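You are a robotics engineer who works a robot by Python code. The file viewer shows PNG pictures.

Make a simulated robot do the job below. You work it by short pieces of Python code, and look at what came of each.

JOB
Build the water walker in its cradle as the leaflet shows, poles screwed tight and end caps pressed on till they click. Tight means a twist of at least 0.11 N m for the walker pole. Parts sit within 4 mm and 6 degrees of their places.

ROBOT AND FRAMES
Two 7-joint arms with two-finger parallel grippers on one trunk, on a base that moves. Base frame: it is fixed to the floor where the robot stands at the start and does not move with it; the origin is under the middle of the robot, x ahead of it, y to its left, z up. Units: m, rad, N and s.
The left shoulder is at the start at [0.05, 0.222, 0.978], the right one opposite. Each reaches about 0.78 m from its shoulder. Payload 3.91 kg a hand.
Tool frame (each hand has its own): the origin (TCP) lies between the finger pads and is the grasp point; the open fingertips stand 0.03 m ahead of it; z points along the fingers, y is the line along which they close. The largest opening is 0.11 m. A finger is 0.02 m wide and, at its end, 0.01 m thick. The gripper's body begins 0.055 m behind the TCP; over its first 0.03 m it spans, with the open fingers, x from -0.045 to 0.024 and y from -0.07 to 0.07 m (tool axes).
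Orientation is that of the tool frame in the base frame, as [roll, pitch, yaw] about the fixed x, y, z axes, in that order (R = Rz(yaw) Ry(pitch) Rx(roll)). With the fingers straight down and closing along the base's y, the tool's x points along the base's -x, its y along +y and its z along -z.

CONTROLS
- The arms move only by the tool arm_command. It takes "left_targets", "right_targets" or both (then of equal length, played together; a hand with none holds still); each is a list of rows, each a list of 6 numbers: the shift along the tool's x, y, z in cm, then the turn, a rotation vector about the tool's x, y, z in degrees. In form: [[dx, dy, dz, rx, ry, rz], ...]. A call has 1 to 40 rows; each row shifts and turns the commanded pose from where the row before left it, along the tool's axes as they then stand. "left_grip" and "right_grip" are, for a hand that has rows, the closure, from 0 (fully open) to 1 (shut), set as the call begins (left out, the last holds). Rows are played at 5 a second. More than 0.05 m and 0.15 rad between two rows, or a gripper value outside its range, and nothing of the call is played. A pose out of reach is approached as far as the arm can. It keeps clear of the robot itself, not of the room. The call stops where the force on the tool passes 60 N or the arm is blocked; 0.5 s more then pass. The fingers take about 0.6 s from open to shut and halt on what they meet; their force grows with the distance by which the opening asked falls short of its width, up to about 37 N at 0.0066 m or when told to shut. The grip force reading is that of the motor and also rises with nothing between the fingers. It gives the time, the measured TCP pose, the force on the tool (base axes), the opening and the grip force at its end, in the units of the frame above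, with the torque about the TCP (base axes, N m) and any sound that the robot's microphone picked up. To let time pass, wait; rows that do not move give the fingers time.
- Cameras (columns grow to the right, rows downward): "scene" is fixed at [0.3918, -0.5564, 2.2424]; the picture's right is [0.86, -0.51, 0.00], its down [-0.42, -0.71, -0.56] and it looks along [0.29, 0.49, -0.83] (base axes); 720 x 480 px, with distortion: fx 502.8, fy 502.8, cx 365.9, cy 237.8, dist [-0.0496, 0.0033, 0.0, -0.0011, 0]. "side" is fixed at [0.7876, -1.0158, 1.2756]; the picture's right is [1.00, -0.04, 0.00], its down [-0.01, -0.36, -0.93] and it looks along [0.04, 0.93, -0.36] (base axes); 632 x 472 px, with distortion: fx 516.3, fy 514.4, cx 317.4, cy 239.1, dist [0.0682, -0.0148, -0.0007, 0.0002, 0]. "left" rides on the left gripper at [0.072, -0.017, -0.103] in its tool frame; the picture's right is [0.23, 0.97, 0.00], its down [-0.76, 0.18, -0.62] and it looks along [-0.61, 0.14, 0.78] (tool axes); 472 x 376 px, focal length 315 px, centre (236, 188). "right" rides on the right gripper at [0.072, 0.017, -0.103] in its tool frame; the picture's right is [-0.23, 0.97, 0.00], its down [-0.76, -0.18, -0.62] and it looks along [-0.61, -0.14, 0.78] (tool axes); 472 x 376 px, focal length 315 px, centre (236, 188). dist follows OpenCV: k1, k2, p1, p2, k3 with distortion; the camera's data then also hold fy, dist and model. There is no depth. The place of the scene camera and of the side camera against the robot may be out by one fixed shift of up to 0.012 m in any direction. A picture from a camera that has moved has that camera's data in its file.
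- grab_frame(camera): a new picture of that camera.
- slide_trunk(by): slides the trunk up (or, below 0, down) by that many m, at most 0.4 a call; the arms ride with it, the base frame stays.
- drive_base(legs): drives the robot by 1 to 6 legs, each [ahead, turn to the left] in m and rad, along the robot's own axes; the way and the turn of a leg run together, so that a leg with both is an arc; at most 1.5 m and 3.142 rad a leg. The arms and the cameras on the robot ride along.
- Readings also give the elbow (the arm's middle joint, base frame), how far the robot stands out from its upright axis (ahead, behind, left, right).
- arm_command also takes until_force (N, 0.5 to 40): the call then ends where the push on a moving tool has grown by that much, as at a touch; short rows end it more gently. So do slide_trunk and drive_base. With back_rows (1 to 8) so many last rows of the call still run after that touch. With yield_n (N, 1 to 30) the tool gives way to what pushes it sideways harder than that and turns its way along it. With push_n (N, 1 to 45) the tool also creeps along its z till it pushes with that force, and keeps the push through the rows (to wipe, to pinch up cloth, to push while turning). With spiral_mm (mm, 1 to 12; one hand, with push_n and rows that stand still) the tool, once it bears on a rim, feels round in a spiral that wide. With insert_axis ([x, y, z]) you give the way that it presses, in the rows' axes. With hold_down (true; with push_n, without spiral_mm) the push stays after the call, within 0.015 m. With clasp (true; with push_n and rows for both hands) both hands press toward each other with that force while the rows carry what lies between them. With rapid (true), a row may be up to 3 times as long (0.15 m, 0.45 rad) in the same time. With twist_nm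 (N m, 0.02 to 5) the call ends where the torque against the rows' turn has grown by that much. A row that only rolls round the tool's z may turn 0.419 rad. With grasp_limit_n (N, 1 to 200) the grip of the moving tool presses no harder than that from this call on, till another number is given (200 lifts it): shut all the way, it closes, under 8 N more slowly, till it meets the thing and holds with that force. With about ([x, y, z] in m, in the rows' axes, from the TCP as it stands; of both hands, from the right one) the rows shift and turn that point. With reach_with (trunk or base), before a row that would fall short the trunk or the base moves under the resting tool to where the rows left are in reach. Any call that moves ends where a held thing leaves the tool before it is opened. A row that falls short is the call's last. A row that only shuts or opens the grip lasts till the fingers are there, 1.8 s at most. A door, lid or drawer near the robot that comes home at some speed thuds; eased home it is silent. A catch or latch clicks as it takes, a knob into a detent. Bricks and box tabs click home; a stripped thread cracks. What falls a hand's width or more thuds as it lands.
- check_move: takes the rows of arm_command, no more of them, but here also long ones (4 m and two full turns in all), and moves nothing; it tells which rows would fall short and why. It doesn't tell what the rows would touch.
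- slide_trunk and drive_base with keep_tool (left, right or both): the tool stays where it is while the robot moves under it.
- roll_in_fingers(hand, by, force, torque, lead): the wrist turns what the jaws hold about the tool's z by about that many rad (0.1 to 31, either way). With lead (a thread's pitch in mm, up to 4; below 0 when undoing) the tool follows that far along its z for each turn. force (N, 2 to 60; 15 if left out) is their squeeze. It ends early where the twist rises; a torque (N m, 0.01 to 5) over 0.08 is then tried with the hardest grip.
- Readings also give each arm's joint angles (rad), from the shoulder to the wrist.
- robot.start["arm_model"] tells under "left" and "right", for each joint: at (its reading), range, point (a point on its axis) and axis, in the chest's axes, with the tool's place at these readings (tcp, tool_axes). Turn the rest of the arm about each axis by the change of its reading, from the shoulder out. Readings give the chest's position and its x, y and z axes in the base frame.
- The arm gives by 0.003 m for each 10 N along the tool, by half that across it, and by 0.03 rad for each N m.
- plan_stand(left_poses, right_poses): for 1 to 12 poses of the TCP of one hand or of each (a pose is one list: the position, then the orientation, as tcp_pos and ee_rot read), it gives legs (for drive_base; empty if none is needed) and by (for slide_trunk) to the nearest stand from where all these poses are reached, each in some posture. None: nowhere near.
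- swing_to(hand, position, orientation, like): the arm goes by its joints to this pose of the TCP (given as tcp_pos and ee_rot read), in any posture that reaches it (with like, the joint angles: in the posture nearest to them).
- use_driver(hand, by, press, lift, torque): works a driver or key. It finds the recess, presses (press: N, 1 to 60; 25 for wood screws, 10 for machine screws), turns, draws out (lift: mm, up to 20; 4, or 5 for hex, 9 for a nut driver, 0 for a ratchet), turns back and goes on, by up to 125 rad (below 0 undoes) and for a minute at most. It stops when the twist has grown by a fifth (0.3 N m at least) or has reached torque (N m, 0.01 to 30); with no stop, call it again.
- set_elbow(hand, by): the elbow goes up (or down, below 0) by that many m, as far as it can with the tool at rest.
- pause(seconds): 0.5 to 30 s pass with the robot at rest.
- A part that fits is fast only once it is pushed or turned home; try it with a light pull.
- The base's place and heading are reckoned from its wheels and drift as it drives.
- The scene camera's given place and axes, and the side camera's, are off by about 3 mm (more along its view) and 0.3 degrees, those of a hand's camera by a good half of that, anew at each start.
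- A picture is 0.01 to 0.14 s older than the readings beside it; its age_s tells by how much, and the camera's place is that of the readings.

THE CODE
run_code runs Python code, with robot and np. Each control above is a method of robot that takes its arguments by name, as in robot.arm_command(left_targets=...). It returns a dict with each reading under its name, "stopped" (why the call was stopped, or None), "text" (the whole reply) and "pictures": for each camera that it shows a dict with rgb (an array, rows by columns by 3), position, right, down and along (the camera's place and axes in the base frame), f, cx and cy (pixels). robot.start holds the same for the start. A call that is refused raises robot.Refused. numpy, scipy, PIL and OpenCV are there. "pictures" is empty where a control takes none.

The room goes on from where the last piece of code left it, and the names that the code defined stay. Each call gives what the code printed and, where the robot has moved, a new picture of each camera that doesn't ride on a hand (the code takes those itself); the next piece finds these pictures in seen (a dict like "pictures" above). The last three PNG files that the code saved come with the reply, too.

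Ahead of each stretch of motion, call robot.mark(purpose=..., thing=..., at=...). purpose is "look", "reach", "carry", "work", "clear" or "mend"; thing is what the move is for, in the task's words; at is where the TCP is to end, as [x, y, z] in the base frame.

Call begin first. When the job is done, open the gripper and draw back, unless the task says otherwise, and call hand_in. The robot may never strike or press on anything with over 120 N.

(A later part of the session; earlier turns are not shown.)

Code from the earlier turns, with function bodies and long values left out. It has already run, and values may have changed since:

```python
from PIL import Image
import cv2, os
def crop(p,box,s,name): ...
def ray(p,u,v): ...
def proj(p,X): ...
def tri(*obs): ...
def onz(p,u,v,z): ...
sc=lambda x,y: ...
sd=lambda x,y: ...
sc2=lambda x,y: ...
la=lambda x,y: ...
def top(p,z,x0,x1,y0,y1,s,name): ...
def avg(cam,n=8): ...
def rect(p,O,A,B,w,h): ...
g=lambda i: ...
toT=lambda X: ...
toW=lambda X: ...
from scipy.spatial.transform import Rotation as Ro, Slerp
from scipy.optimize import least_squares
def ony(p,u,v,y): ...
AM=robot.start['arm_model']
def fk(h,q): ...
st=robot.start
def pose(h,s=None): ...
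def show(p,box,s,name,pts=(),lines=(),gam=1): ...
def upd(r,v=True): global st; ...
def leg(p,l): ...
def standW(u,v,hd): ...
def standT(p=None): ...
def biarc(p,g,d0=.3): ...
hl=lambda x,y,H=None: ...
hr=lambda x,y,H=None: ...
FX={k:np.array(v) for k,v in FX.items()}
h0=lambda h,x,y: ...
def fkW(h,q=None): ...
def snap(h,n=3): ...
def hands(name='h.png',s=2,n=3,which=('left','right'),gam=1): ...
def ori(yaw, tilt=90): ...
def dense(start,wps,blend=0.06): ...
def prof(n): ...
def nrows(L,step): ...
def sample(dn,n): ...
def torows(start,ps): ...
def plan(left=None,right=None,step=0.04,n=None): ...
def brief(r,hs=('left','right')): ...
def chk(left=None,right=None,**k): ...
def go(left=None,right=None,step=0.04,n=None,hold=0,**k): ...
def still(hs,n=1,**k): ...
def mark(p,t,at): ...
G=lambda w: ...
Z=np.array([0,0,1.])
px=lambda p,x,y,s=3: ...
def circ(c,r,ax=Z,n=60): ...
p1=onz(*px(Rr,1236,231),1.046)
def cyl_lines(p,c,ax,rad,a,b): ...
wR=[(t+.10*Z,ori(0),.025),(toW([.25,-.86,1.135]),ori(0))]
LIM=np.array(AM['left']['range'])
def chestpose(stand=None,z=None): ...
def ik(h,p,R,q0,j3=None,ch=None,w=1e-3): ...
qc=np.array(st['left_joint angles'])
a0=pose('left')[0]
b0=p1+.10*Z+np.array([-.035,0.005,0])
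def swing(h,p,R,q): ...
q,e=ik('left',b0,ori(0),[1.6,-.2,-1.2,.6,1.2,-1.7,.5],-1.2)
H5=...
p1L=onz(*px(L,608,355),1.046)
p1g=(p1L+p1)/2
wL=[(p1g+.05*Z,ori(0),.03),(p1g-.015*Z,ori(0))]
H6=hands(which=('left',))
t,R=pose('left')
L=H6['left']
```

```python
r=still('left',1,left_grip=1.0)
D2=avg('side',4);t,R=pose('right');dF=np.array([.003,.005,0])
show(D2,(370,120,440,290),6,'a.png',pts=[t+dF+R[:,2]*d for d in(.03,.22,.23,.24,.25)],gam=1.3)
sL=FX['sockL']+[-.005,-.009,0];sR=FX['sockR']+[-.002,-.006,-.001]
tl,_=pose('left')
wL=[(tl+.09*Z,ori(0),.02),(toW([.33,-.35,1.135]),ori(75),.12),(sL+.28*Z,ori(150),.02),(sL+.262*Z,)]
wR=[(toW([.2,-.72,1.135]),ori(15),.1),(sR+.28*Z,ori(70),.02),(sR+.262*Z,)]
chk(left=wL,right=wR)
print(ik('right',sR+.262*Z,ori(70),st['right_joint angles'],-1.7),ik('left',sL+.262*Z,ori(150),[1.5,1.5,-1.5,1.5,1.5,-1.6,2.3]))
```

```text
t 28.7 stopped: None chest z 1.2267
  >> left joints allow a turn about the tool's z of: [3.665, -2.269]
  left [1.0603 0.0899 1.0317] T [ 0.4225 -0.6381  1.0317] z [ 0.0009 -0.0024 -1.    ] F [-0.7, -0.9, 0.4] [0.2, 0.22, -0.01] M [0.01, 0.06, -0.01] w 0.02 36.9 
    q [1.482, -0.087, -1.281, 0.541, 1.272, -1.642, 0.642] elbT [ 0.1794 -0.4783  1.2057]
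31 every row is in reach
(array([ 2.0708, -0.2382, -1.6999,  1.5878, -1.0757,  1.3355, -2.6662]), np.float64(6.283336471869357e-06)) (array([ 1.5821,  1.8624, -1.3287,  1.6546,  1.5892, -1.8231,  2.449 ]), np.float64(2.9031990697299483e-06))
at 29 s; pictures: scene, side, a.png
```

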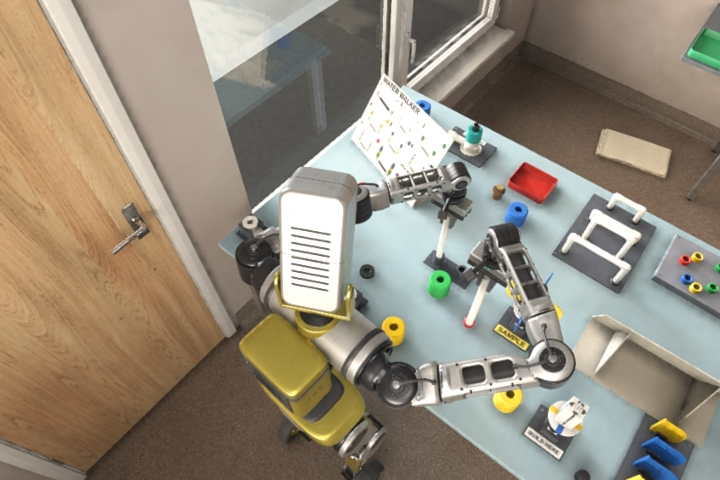

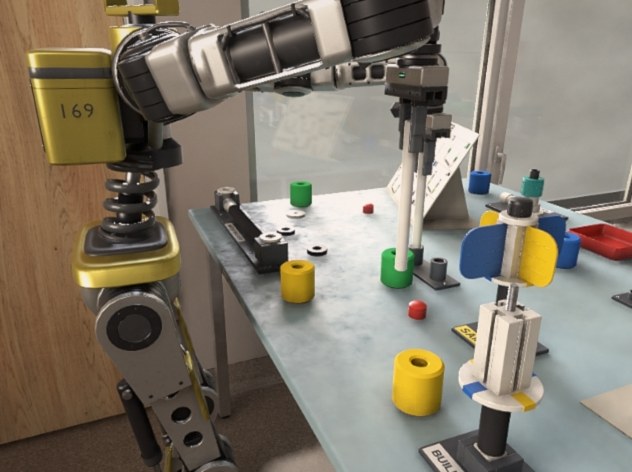

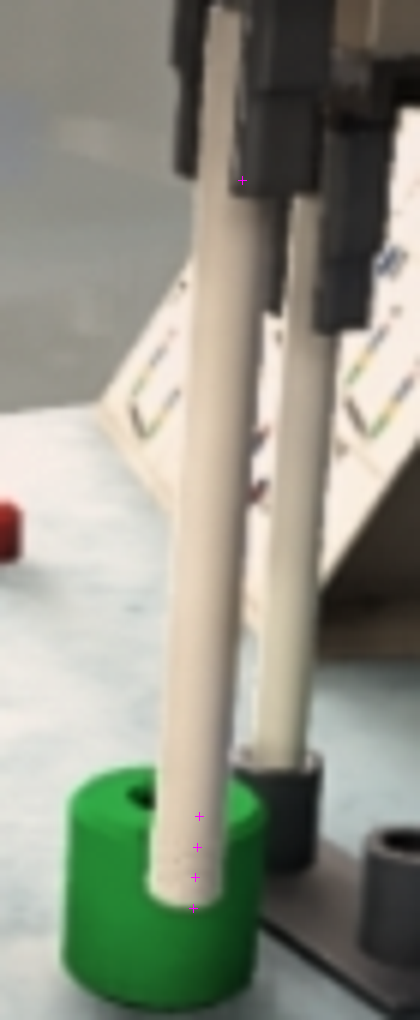

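```python
mark('carry','walker poles',sL+.262*Z)
r=go(left=wL,right=wR)
H7=hands(gam=1.2)
```

```text
t 35.4 stopped: None chest z 1.2274
  >> left joints allow a turn about the tool's z of: [5.411, -0.524]
  >> right joints allow a turn about the tool's z of: [4.887, -0.349]
  left [0.5665 0.5187 1.1129] T [ 0.1052 -0.0663  1.1129] z [ 0.0007 -0.0017 -1.    ] F [0.7, -0.3, 0.0]  M [-0.02, 0.01, 0.0] w 0.02 36.9 
    q [1.484, 1.866, -1.267, 1.651, 1.618, -1.787, 2.445] elbT [-0.1672 -0.1323  1.2408]
  right [0.7218 0.1029 1.1146] T [ 0.1089 -0.5101  1.1146] z [ 0.0016 -0.001  -1.    ] F [0.2, -0.4, -0.5]  M [-0.02, 0.0, -0.02] w 0.0201 36.9 
    q [1.857, -0.216, -1.538, 1.595, -1.293, 1.534, -2.588] elbT [ 0.1474 -0.7956  1.3094]
at 35 s; pictures: scene, side, h.png
```

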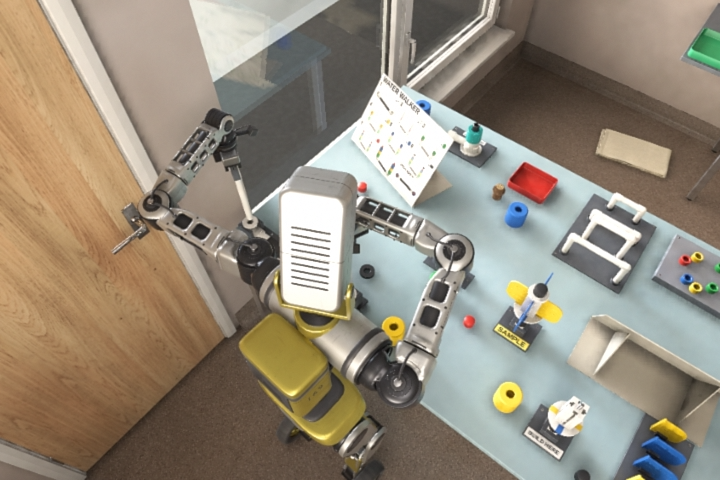

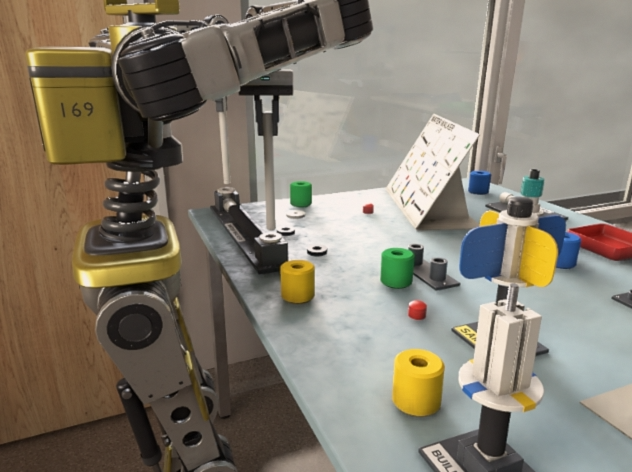

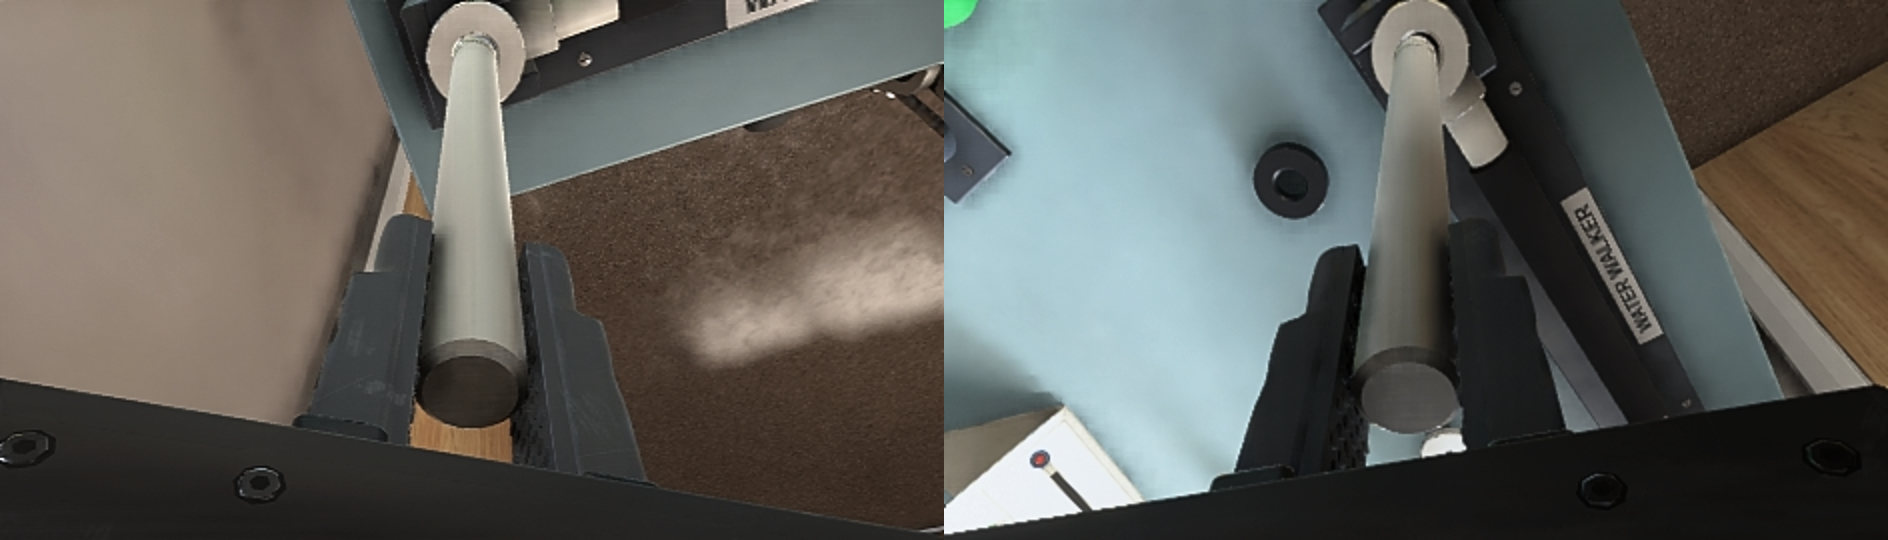

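```python
from scipy.ndimage import map_coordinates, gaussian_filter1d
def edges(p,X,T,rng):
    uv=proj(p,X);tv=proj(p,X+T*1e-4)-uv;tv/=np.linalg.norm(tv,axis=1)[:,None]+1e-12;nv=np.stack([-tv[:,1],tv[:,0]],1)
    s=np.arange(-rng-1.5,rng+1.51,.25);im=p['rgb'].astype(float);g=0
    for c in range(3):
        pr=0
        for o in(-1,0,1):
            Q=uv[:,None]+s[None,:,None]*nv[:,None]+o*tv[:,None]*.8
            pr=pr+map_coordinates(im[...,c],[Q[...,1],Q[...,0]],order=1,mode='nearest')/3
        g=g+gaussian_filter1d(pr,2.5,axis=1,order=1)**2
    g=np.sqrt(g)*4;g[:,np.abs(s)>rng]=0;k=g.argmax(1);stg=g.max(1);E=uv+s[k][:,None]*nv
    ok=(E[:,0]>1)&(E[:,0]<im.shape[1]-2)&(E[:,1]>1)&(E[:,1]<im.shape[0]-2)&(stg>3)
    return E,nv,ok*np.minimum(stg,20)/20
def fit(ps,model,x0,rngs=(5,3,2,1.5),prior=None):
    x=np.array(x0,float);x0=x.copy()
    for rng in rngs:
        Es=[edges(p,*model(x,p),rng) for p in ps]
        def f(y):
            y=y/1000
            e=np.concatenate([((proj(p,model(y,p)[0])-E)*nv).sum(1)*w for p,(E,nv,w) in zip(ps,Es)])
            return e if prior is None else np.r_[e,(y-x0)/np.array(prior)]
        s=least_squares(f,x*1000,loss='cauchy',f_scale=.6);x=s.x/1000
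    return x,float(np.median(np.abs(s.fun)))
def arc(c,r,a0=0,a1=360,n=48,R=np.eye(3)):
    t=np.radians(np.linspace(a0,a1,n))
    return np.array(c)+r*np.stack([np.cos(t),np.sin(t),0*t],1)@R.T,np.stack([-np.sin(t),np.cos(t),0*t],1)@R.T
def az(p,c):d=np.array(p['position'])-c;return np.degrees(np.arctan2(d[1],d[0]))
def fitc(p,c,r,span=180,fixr=False,far=False,rngs=(5,3,2,1.5)):
    a=az(p,c)+(180 if far else 0)
    x,e=fit([p],lambda x,p:arc([x[0],x[1],c[2]],r if fixr else x[2],a-span,a+span),[c[0],c[1],r],rngs)
    return np.array([x[0],x[1],c[2]]),(r if fixr else x[2]),e
def around(p,c,w):
    u,v=proj(p,c)[0];return (int(u-w),int(v-w),int(u-w)+2*w,int(v-w)+2*w)
ims=[];SK={};TIP={}
for h,s0 in(('left',sL),('right',sR)):
    p=H7[h];c,rr,e=fitc(p,s0,.028,135);t,R=pose(h)
    c2,r2,e2=fitc(p,t+R[:,2]*.232,.0105,85,True,rngs=(2,1.5))
    print(h,c,rr,e,'tip',c2,e2,R.T@(c2-t));SK[h]=c;TIP[h]=R.T@(c2-t)
    b=around(p,c,36);ims.append(np.vstack([show(p,b,8,None,lines=[circ(c,rr),circ(c2,r2)]),show(p,b,8,None)]))
Image.fromarray(np.hstack(ims)).save('a.png')
D2=avg('side',4);show(D2,(205,160,300,260),9,'b.png');
```

```text
left [0.5642 0.5159 0.851 ] 0.026059143318001604 0.07707301505404354 tip [0.5666 0.5168 0.8809] 0.677401518046334 [0.0002 0.0015 0.232 ]
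right [0.7195 0.1046 0.851 ] 0.025888098625466562 0.243865697173468 tip [0.721  0.0998 0.8826] 0.12478477765973536 [0.0029 0.0011 0.232 ]
at 35 s; pictures: a.png, b.png
```

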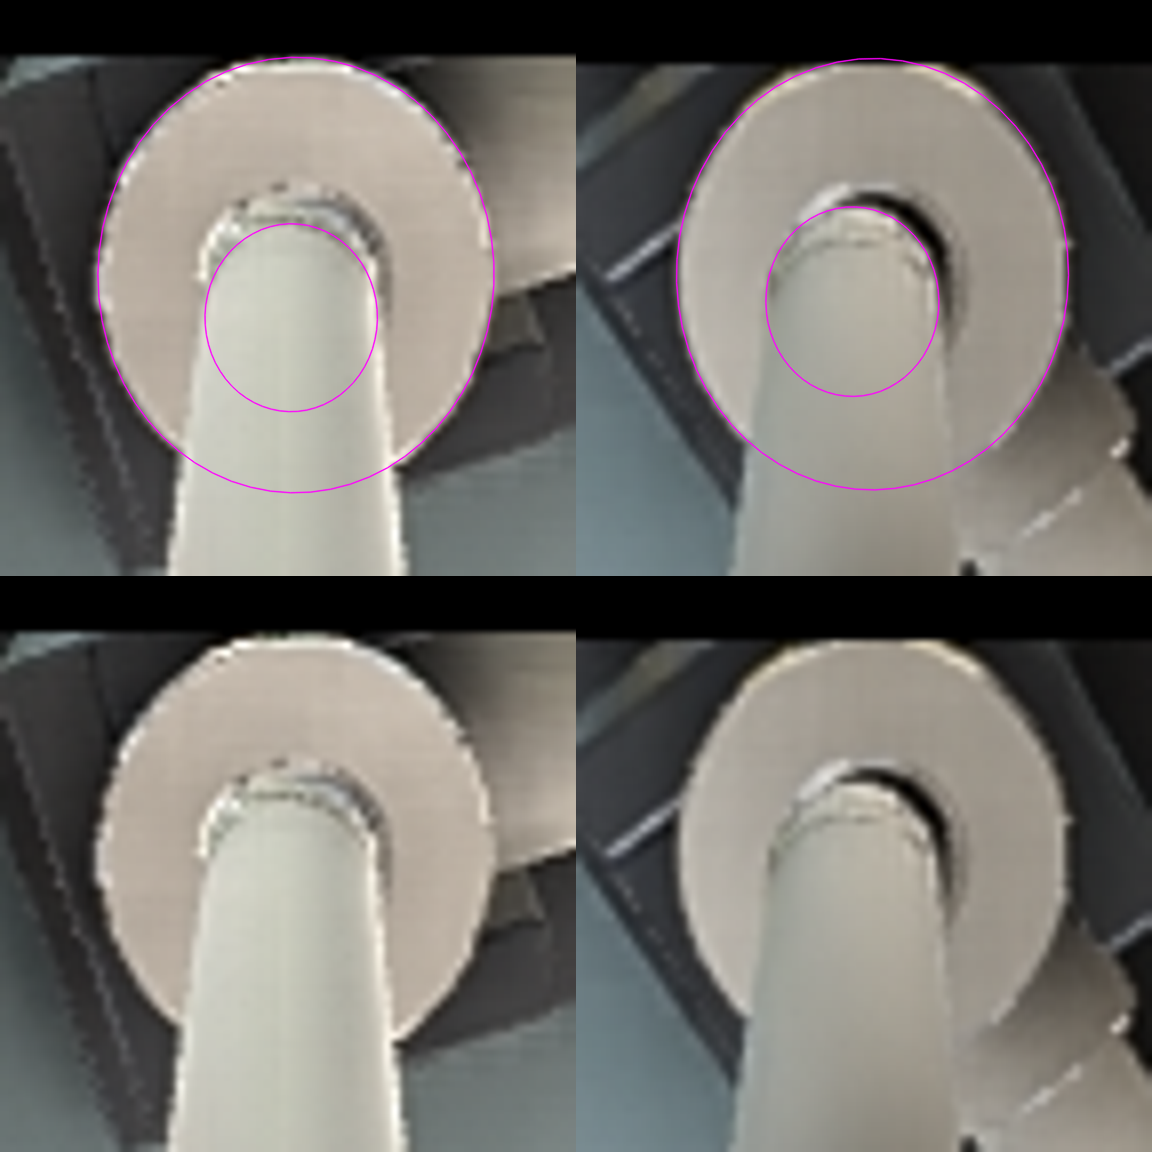

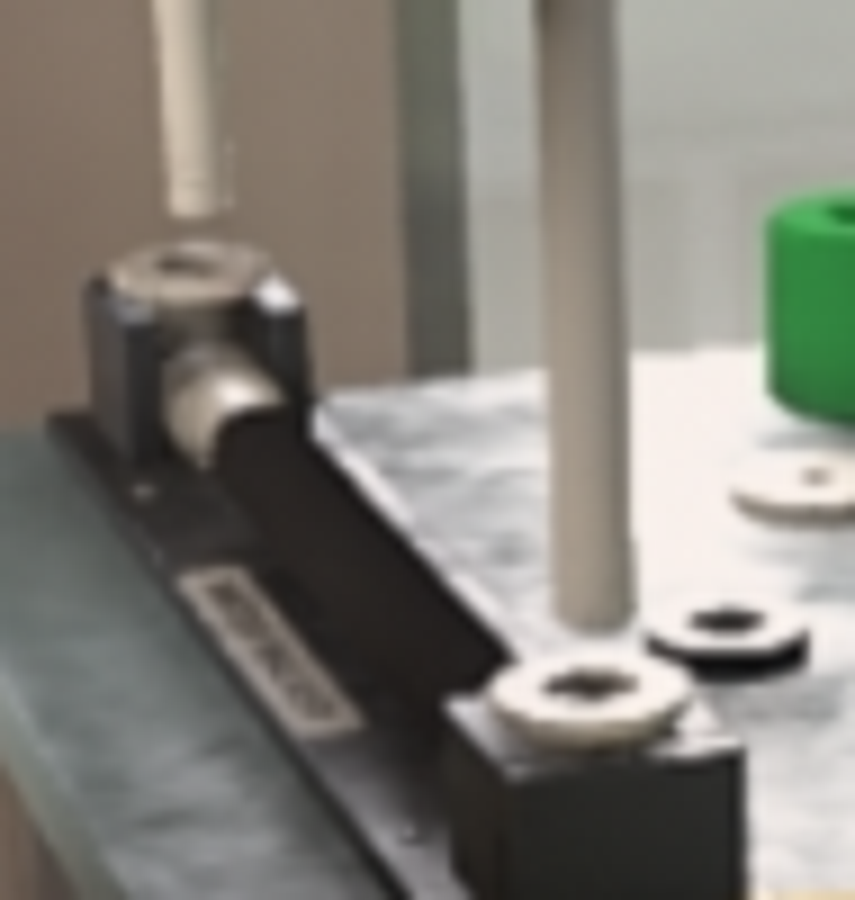

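```python
TIP={'left':np.array([.0004,.0012,.245]),'right':np.array([.0009,.0011,.245])}
w={}
for h in TIP:
    t,R=pose(h);g=SK[h]-R@TIP[h];w[h]=[(g+.008*Z,R,.003),(g+.002*Z,R)];print(g-t)
r=go(**w,step=.01)
H8=hands()
ims=[]
for h in TIP:
    p=H8[h];c,rr,e=fitc(p,SK[h],.026,135,True);t,R=pose(h);print(h,c,c-(t+R@TIP[h]));SK[h]=c
    ims.append(show(p,around(p,c,36),8,None,lines=[circ(c,rr)]))
Image.fromarray(np.hstack(ims)).save('h.png')
```

```text
[-0.0026 -0.0011 -0.0169]
[-0.0016  0.0029 -0.0186]
t 36.5 stopped: None chest z 1.2274
  >> left joints allow a turn about the tool's z of: [5.411, -0.524]
  >> right joints allow a turn about the tool's z of: [4.363, -0.349]
  left [0.5634 0.5179 1.0962] T [ 0.102  -0.066   1.0962] z [ 0.0007 -0.0017 -1.    ] F [-0.8, -0.1, -1.4]  M [0.03, 0.0, -0.02] w 0.02 36.9 
    q [1.468, 1.89, -1.314, 1.674, 1.623, -1.724, 2.443] elbT [-0.1788 -0.135   1.2405]
  right [0.72   0.1068 1.097 ] T [ 0.1085 -0.5058  1.097 ] z [ 0.0016 -0.001  -1.    ] F [0.4, -0.1, -0.6]  M [0.0, -0.01, -0.01] w 0.0201 36.5 
    q [1.831, -0.236, -1.569, 1.59, -1.321, 1.508, -2.581] elbT [ 0.1495 -0.7886  1.3001]
left [0.5639 0.5168 0.851 ] [ 0.0002  0.0006 -0.0002]
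right [0.72   0.1042 0.851 ] [ 0.0007 -0.0015 -0.001 ]
at 37 s; pictures: scene, side, h.png
```

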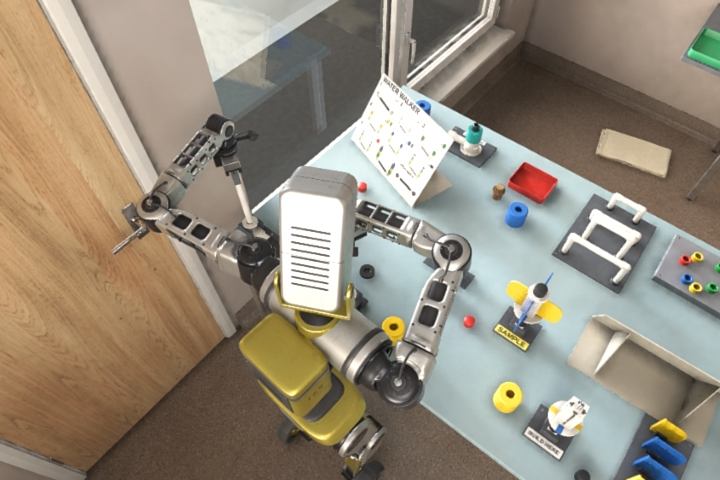

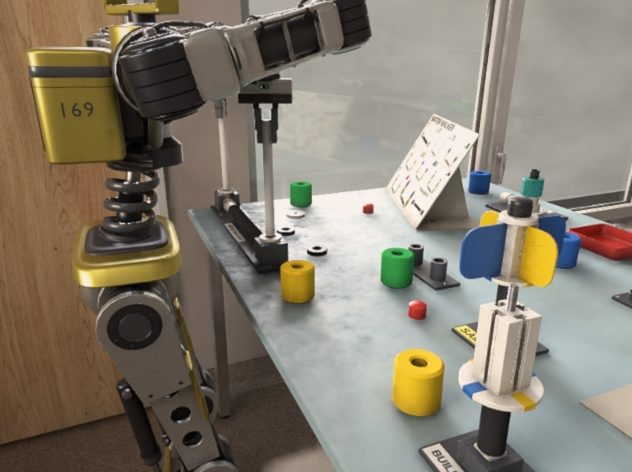

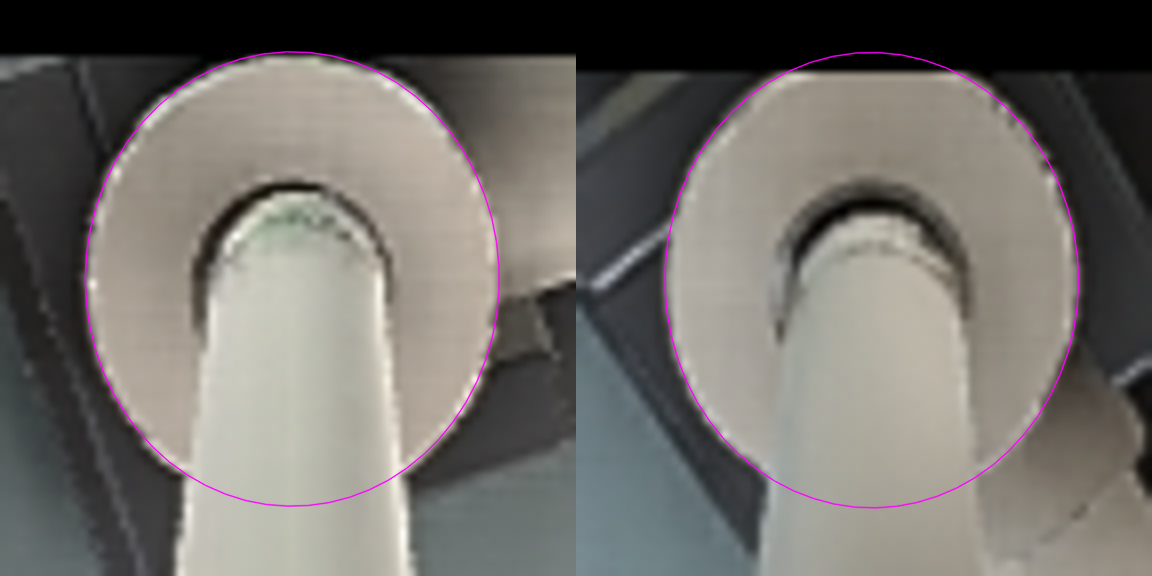

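```python
for h in('left','right'):
    t,R=pose(h);g=SK[h]-R@TIP[h]
    mark('carry','walker pole',g-.008*Z)
    r=go(**{h:[(g-.0005*Z,R,.001),(g-.022*Z,R)]},step=.002,until_force=4)
H8=hands()
```

```text
t 39.8 stopped: stopped in row 14 (left hand): the force on the tool changed by as much as was asked; the commanded pose now lies on the row's line, as far along as the tool got chest z 1.2274
  >> left joints allow a turn about the tool's z of: [5.411, -0.524]
  >> stopped in row 14 (left hand): the force on the tool changed by as much as was asked; the commanded pose now lies on the row's line, as far along as the tool got
  left [0.563 0.517 1.077] T [ 0.1013 -0.0667  1.077 ] z [-0.0014 -0.0024 -1.    ] F [0.7, -3.8, -0.3]  M [-0.05, 0.07, 0.02] w 0.02 36.9 
    q [1.447, 1.899, -1.361, 1.681, 1.621, -1.658, 2.44] elbT [-0.1788 -0.1366  1.2406]
t 43.2 stopped: stopped in row 14 (right hand): the force on the tool changed by as much as was asked; the commanded pose now lies on the row's line, as far along as the tool got chest z 1.2274
  >> right joints allow a turn about the tool's z of: [4.363, -0.349]
  >> stopped in row 14 (right hand): the force on the tool changed by as much as was asked; the commanded pose now lies on the row's line, as far along as the tool got
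  right [0.72   0.1061 1.0769] T [ 0.1083 -0.5065  1.0769] z [-0.0004  0.003  -1.    ] F [-0.8, 0.6, 0.4]  M [0.08, 0.05, 0.0] w 0.0201 37.5 
    q [1.796, -0.234, -1.607, 1.609, -1.354, 1.473, -2.571] elbT [ 0.1532 -0.7916  1.2896]
at 43 s; pictures: scene, side, h.png
```

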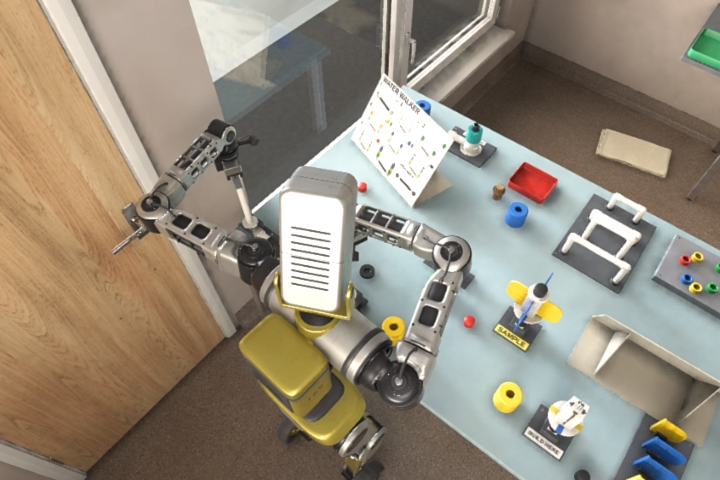

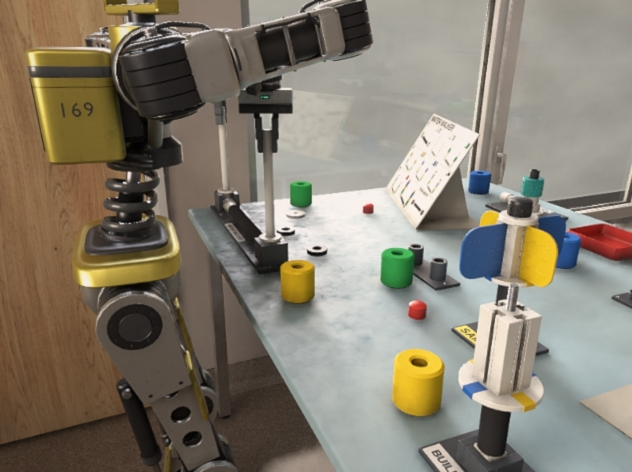

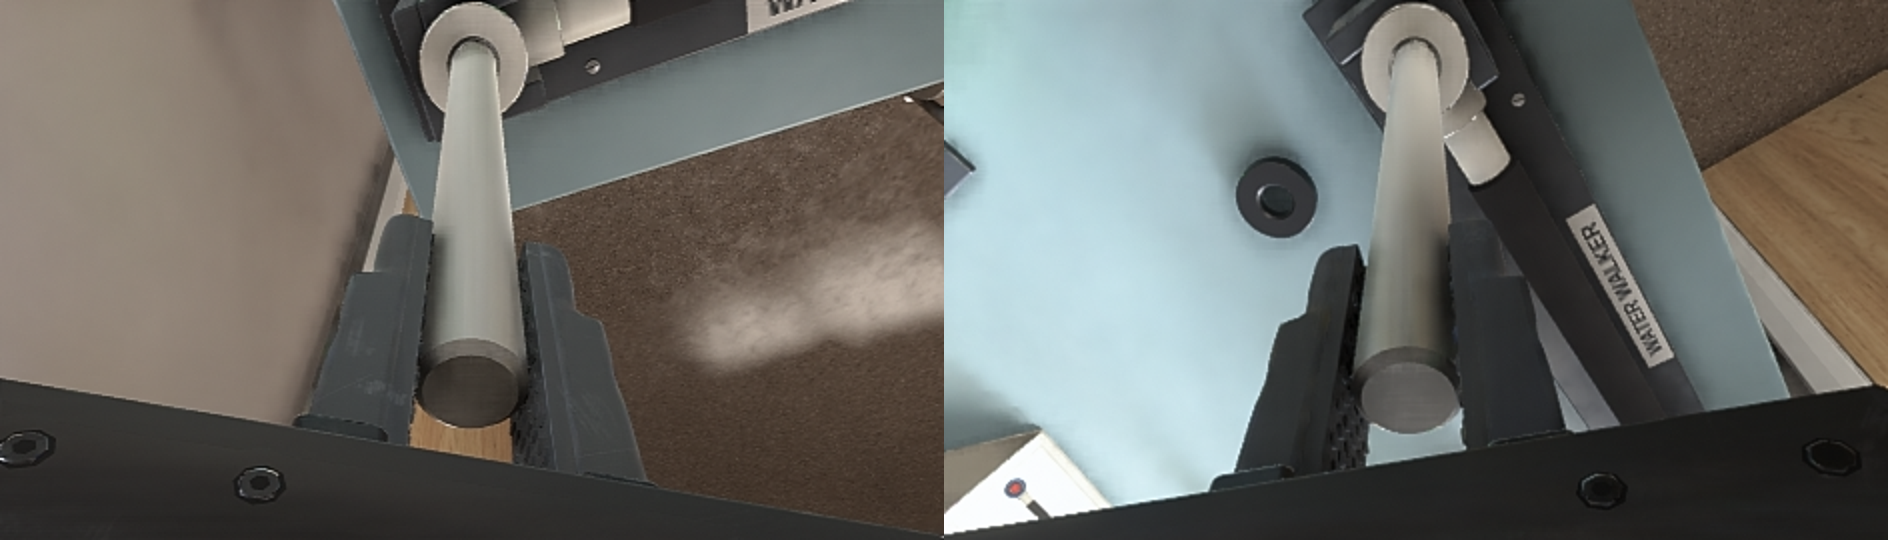

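```python
mark('work','walker pole',pose('left')[0])
r=upd(robot.arm_command(left_targets=[[0,0,0,0,0,a] for a in [5,10]+[14]*19+[10,5]],push_n=3,twist_nm=0.09),False);brief(r,['left'])
H9=hands(which=('left',))
```

```text
t 48.2 stopped: None chest z 1.2274
  >> left joints allow a turn about the tool's z of: [0.175, -5.76]
  left [0.5625 0.5147 1.0753] T [ 0.1001 -0.0687  1.0753] z [-0.0001 -0.0012 -1.    ] F [1.5, -4.2, 0.5]  M [-0.17, 0.07, -0.01] w 0.0198 36.9 
    q [1.297, 1.915, -1.272, 1.693, 1.667, -1.6, -2.726] elbT [-0.177  -0.1349  1.2553]
at 48 s; pictures: scene, side, h.png
```

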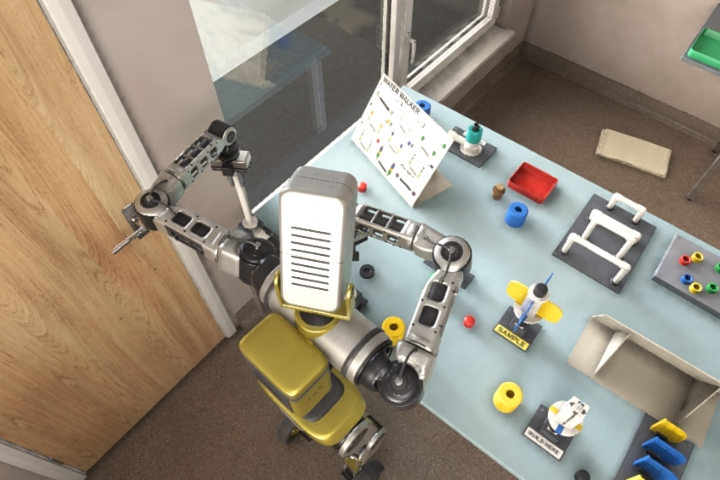

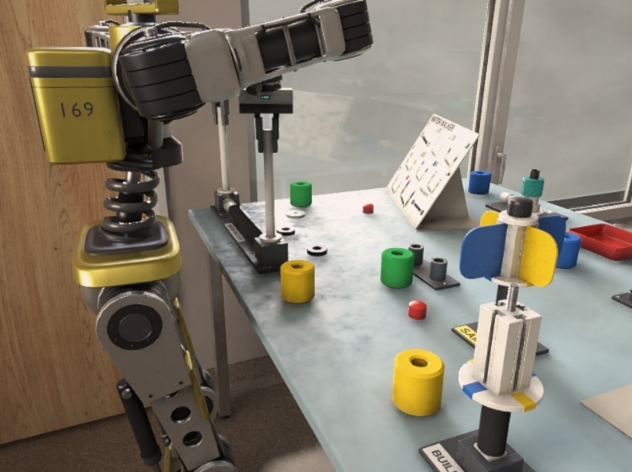

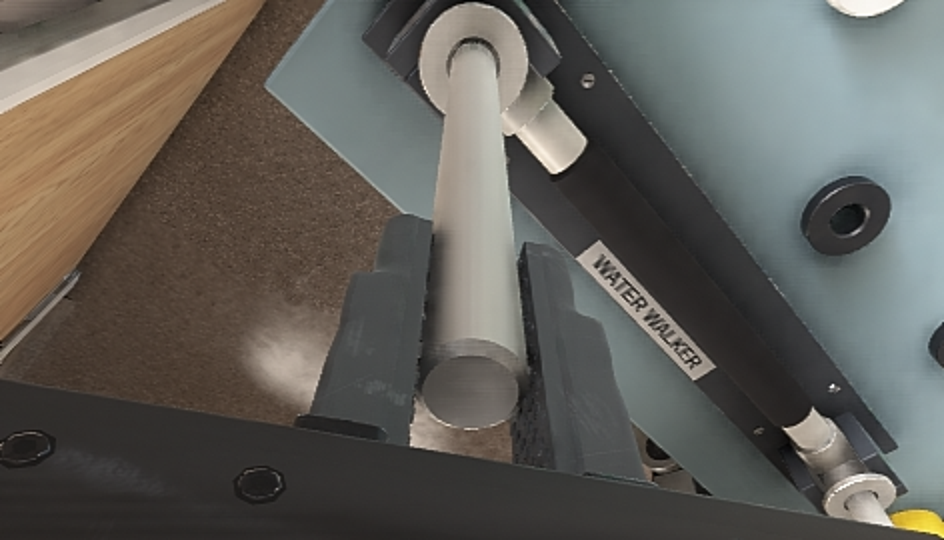

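```python
mark('work','walker pole',pose('right')[0])
rows=[[0,0,0,0,0,a] for a in [5,10]+[14]*15+[10,5]]
print(robot.check_move(right_targets=[[0,0,0,0,0,a] for a in [5,10]+[14]*19+[10,5]])['text'])
r=upd(robot.arm_command(right_targets=rows,push_n=3,twist_nm=0.09),False);brief(r)
H9=hands()
```

```text
every row is in reach
t 52.5 stopped: None chest z 1.2292
  >> right joints allow a turn about the tool's z of: [0.524, -4.538]
  left [0.5624 0.5148 1.0753] T [ 0.1    -0.0685  1.0753] z [ 0.0011  0.0004 -1.    ] F [1.9, -4.8, -0.6]  M [-0.16, 0.16, -0.04] w 0.0198 37.4 
    q [1.297, 1.915, -1.274, 1.691, 1.667, -1.599, -2.73] elbT [-0.177  -0.1349  1.2553]
  right [0.7206 0.1043 1.0767] T [ 0.1083 -0.5084  1.0767] z [-0.0055 -0.0025 -1.    ] F [-3.2, -1.2, 2.6]  M [0.08, 0.22, 0.02] w 0.0201 36.5 
    q [2.178, -0.304, -1.89, 1.604, -0.934, 1.119, 1.452] elbT [ 0.1073 -0.7689  1.3829]
at 52 s; pictures: scene, side, h.png
```

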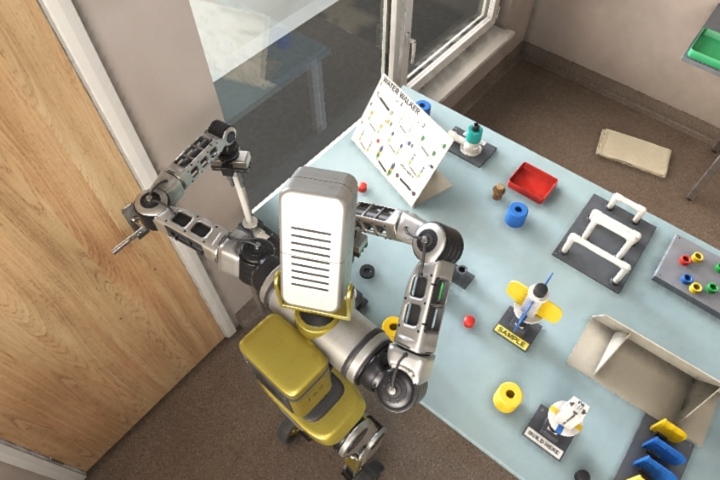

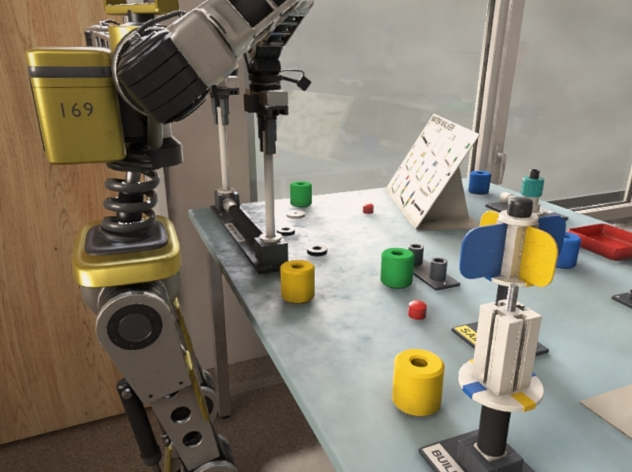

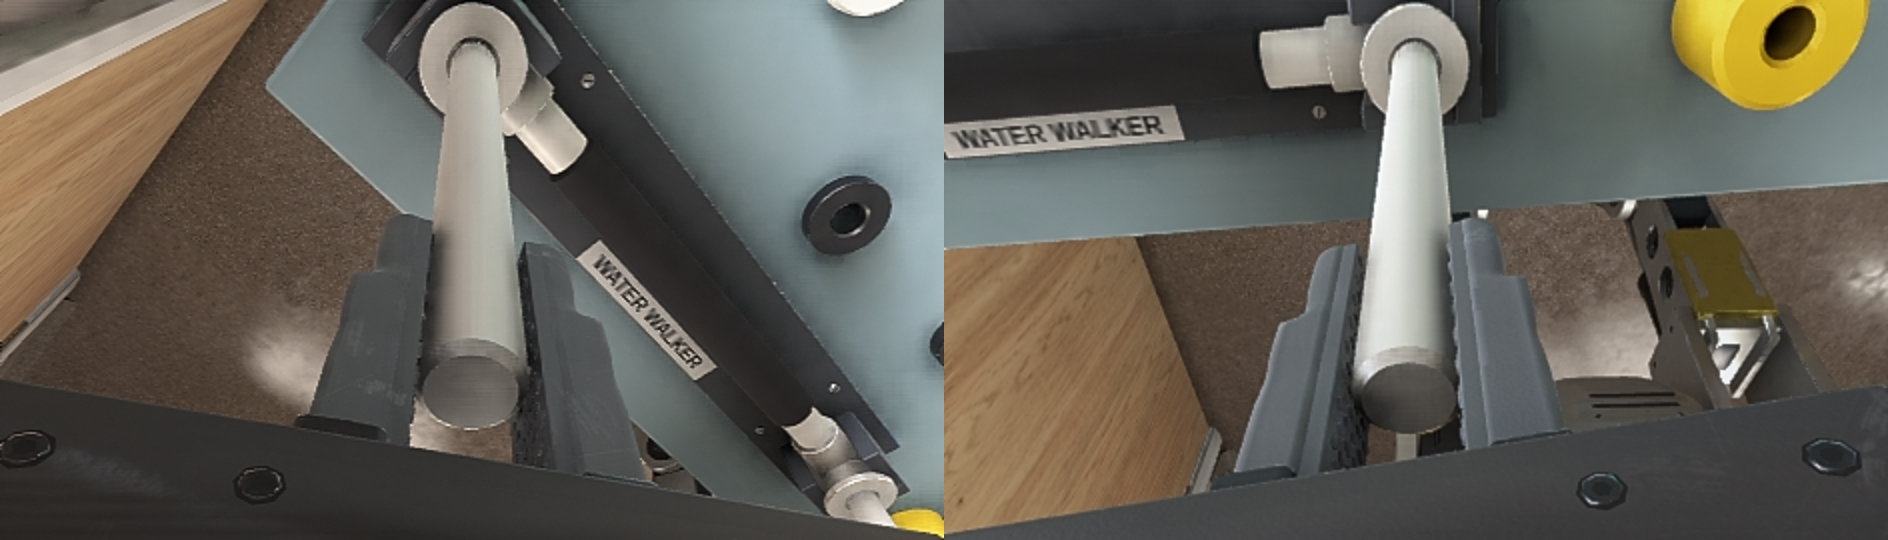

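```python
def rollrows(deg,n):
    return [[0.,0,0,0,0,float(a)] for a in np.diff(np.r_[0,prof(n)])*deg]
def shiftrow(h,d):return [float(x) for x in np.r_[pose(h)[1].T@np.array(d)*100,0,0,0]]
mark('work','walker poles',pose('left')[0])
r=upd(robot.arm_command(left_targets=[[0]*6,shiftrow('left',[.0004,-.001,0])]+rollrows(-280,15),right_targets=[[0]*6,shiftrow('right',[-.0008,-.0002,0])]+rollrows(-235,15),left_grip=G(.034),right_grip=G(.034)),False);brief(r)
H10=hands()
r=still(['left','right'],1,left_grip=1.,right_grip=1.)
```

```text
t 57.0 stopped: None chest z 1.2284
  >> left joints allow a turn about the tool's z of: [5.061, -0.873]
  >> right joints allow a turn about the tool's z of: [4.887, -0.524]
  left [0.5644 0.5155 1.0748] T [ 0.1021 -0.0686  1.0748] z [-0.0012 -0.0001 -1.    ] F [0.4, 0.2, 0.4]  M [-0.05, 0.0, 0.02] w 0.0338 0.0 
    q [1.168, 1.927, -1.197, 1.689, 1.707, -1.548, 2.162] elbT [-0.1782 -0.1332  1.2686]
  right [0.7208 0.1053 1.0764] T [ 0.1088 -0.5075  1.0764] z [-0.0034  0.0023 -1.    ] F [-0.3, -0.3, 0.0]  M [0.01, -0.01, 0.0] w 0.0338 0.0 
    q [1.756, -0.232, -1.587, 1.609, -1.391, 1.503, -2.477] elbT [ 0.1548 -0.7949  1.2807]
t 57.5 stopped: None chest z 1.2284
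  >> left joints allow a turn about the tool's z of: [5.061, -0.873]
  >> right joints allow a turn about the tool's z of: [4.887, -0.524]
  left [0.564  0.5151 1.0748] T [ 0.1016 -0.0688  1.0748] z [-0.0021  0.0004 -1.    ] F [-0.8, 0.0, 0.1] [-0.14, 0.53, 0.03] M [-0.02, -0.01, -0.02] w 0.0199 36.7 
    q [1.168, 1.929, -1.197, 1.691, 1.707, -1.548, 2.157] elbT [-0.1784 -0.1396  1.2731]
  right [0.7207 0.1053 1.0765] T [ 0.1087 -0.5075  1.0765] z [-0.0024  0.0022 -1.    ] F [0.3, 0.3, 0.0] [0.05, -0.3, -0.3] M [-0.02, -0.01, 0.01] w 0.0201 36.7 
    q [1.756, -0.232, -1.588, 1.609, -1.391, 1.503, -2.477] elbT [ 0.1535 -0.7913  1.2795]
at 58 s; pictures: scene, side, h.png
```

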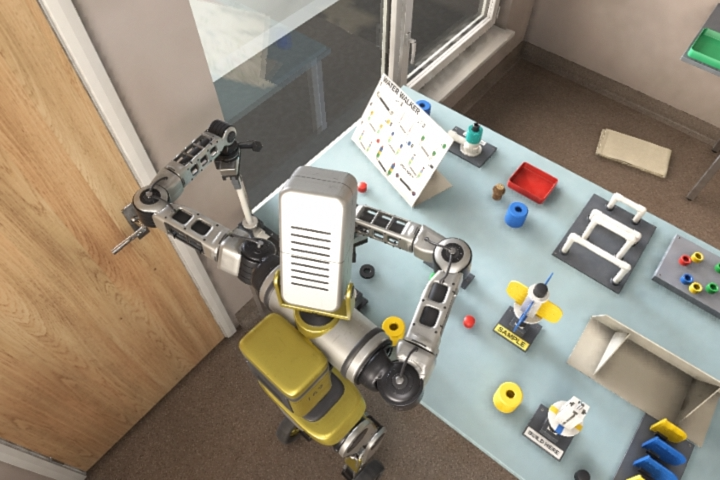

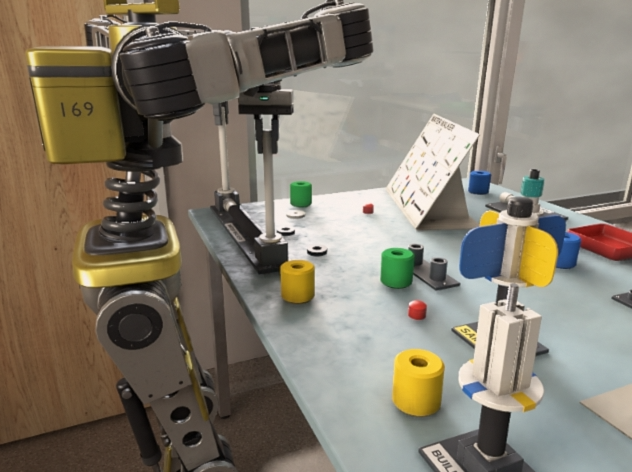

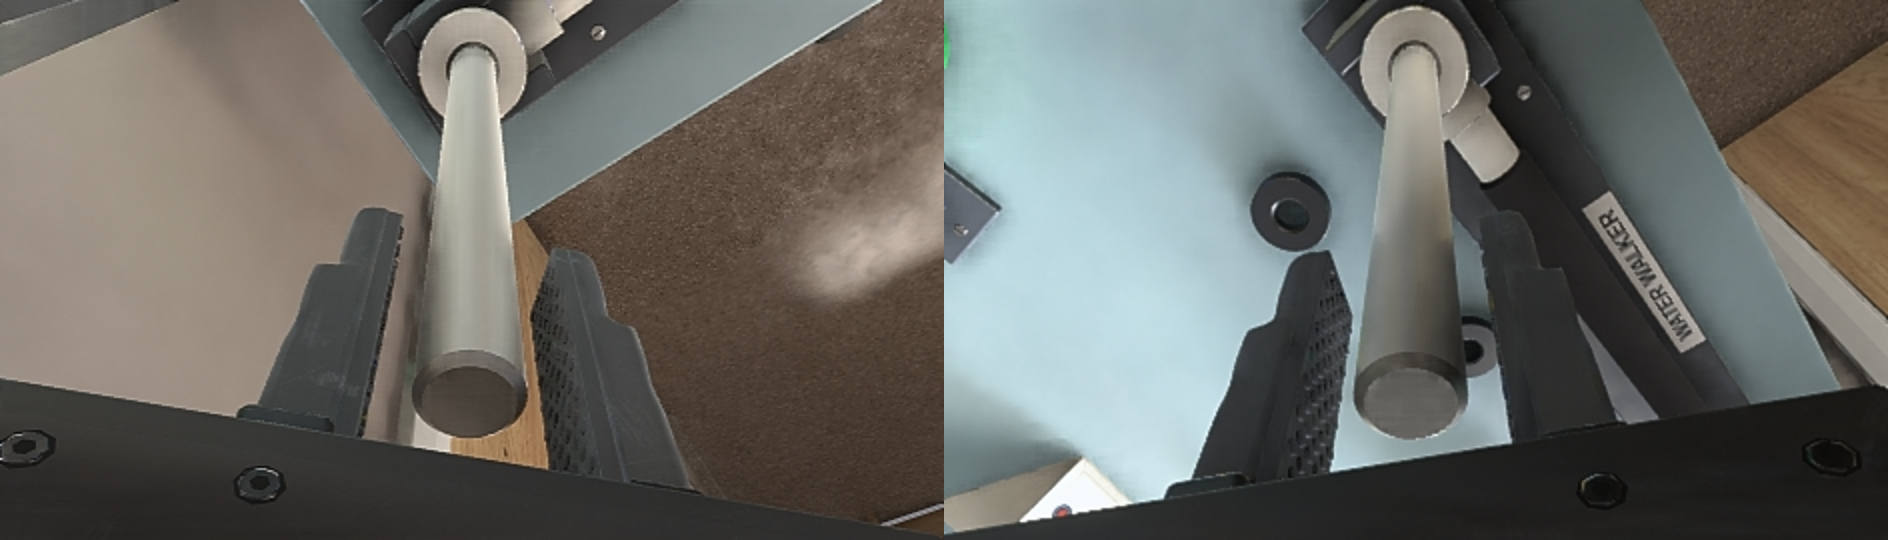

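```python
def screwrows(deg,n,lead=2.0):
    return [[0.,0,float(a/360*lead/10),0,0,float(a)] for a in np.diff(np.r_[0,prof(n)])*deg]
r=upd(robot.arm_command(left_targets=screwrows(275,36),right_targets=screwrows(240,36,1.5),twist_nm=0.09,grasp_limit_n=15),False);brief(r)
H11=hands()
```

```text
t 65.0 stopped: None chest z 1.2279
  >> left joints allow a turn about the tool's z of: [0.349, -5.585]
  >> right joints allow a turn about the tool's z of: [0.698, -4.712]
  left [0.5648 0.5175 1.074 ] T [ 0.1032 -0.0668  1.074 ] z [-0.0021 -0.0046 -1.    ] F [1.4, -1.6, 0.0]  M [0.05, 0.01, 0.0] w 0.0203 16.3 
    q [1.288, 1.911, -1.271, 1.686, 1.67, -1.593, -2.639] elbT [-0.1775 -0.134   1.2581]
  right [0.7211 0.1053 1.076 ] T [ 0.1091 -0.5076  1.076 ] z [-0.003  -0.0007 -1.    ] F [-2.0, 0.3, 0.7]  M [-0.07, 0.03, 0.01] w 0.0203 15.8 
    q [2.169, -0.3, -1.888, 1.607, -0.946, 1.121, 1.543] elbT [ 0.1048 -0.7708  1.3792]
at 65 s; pictures: scene, side, h.png
```

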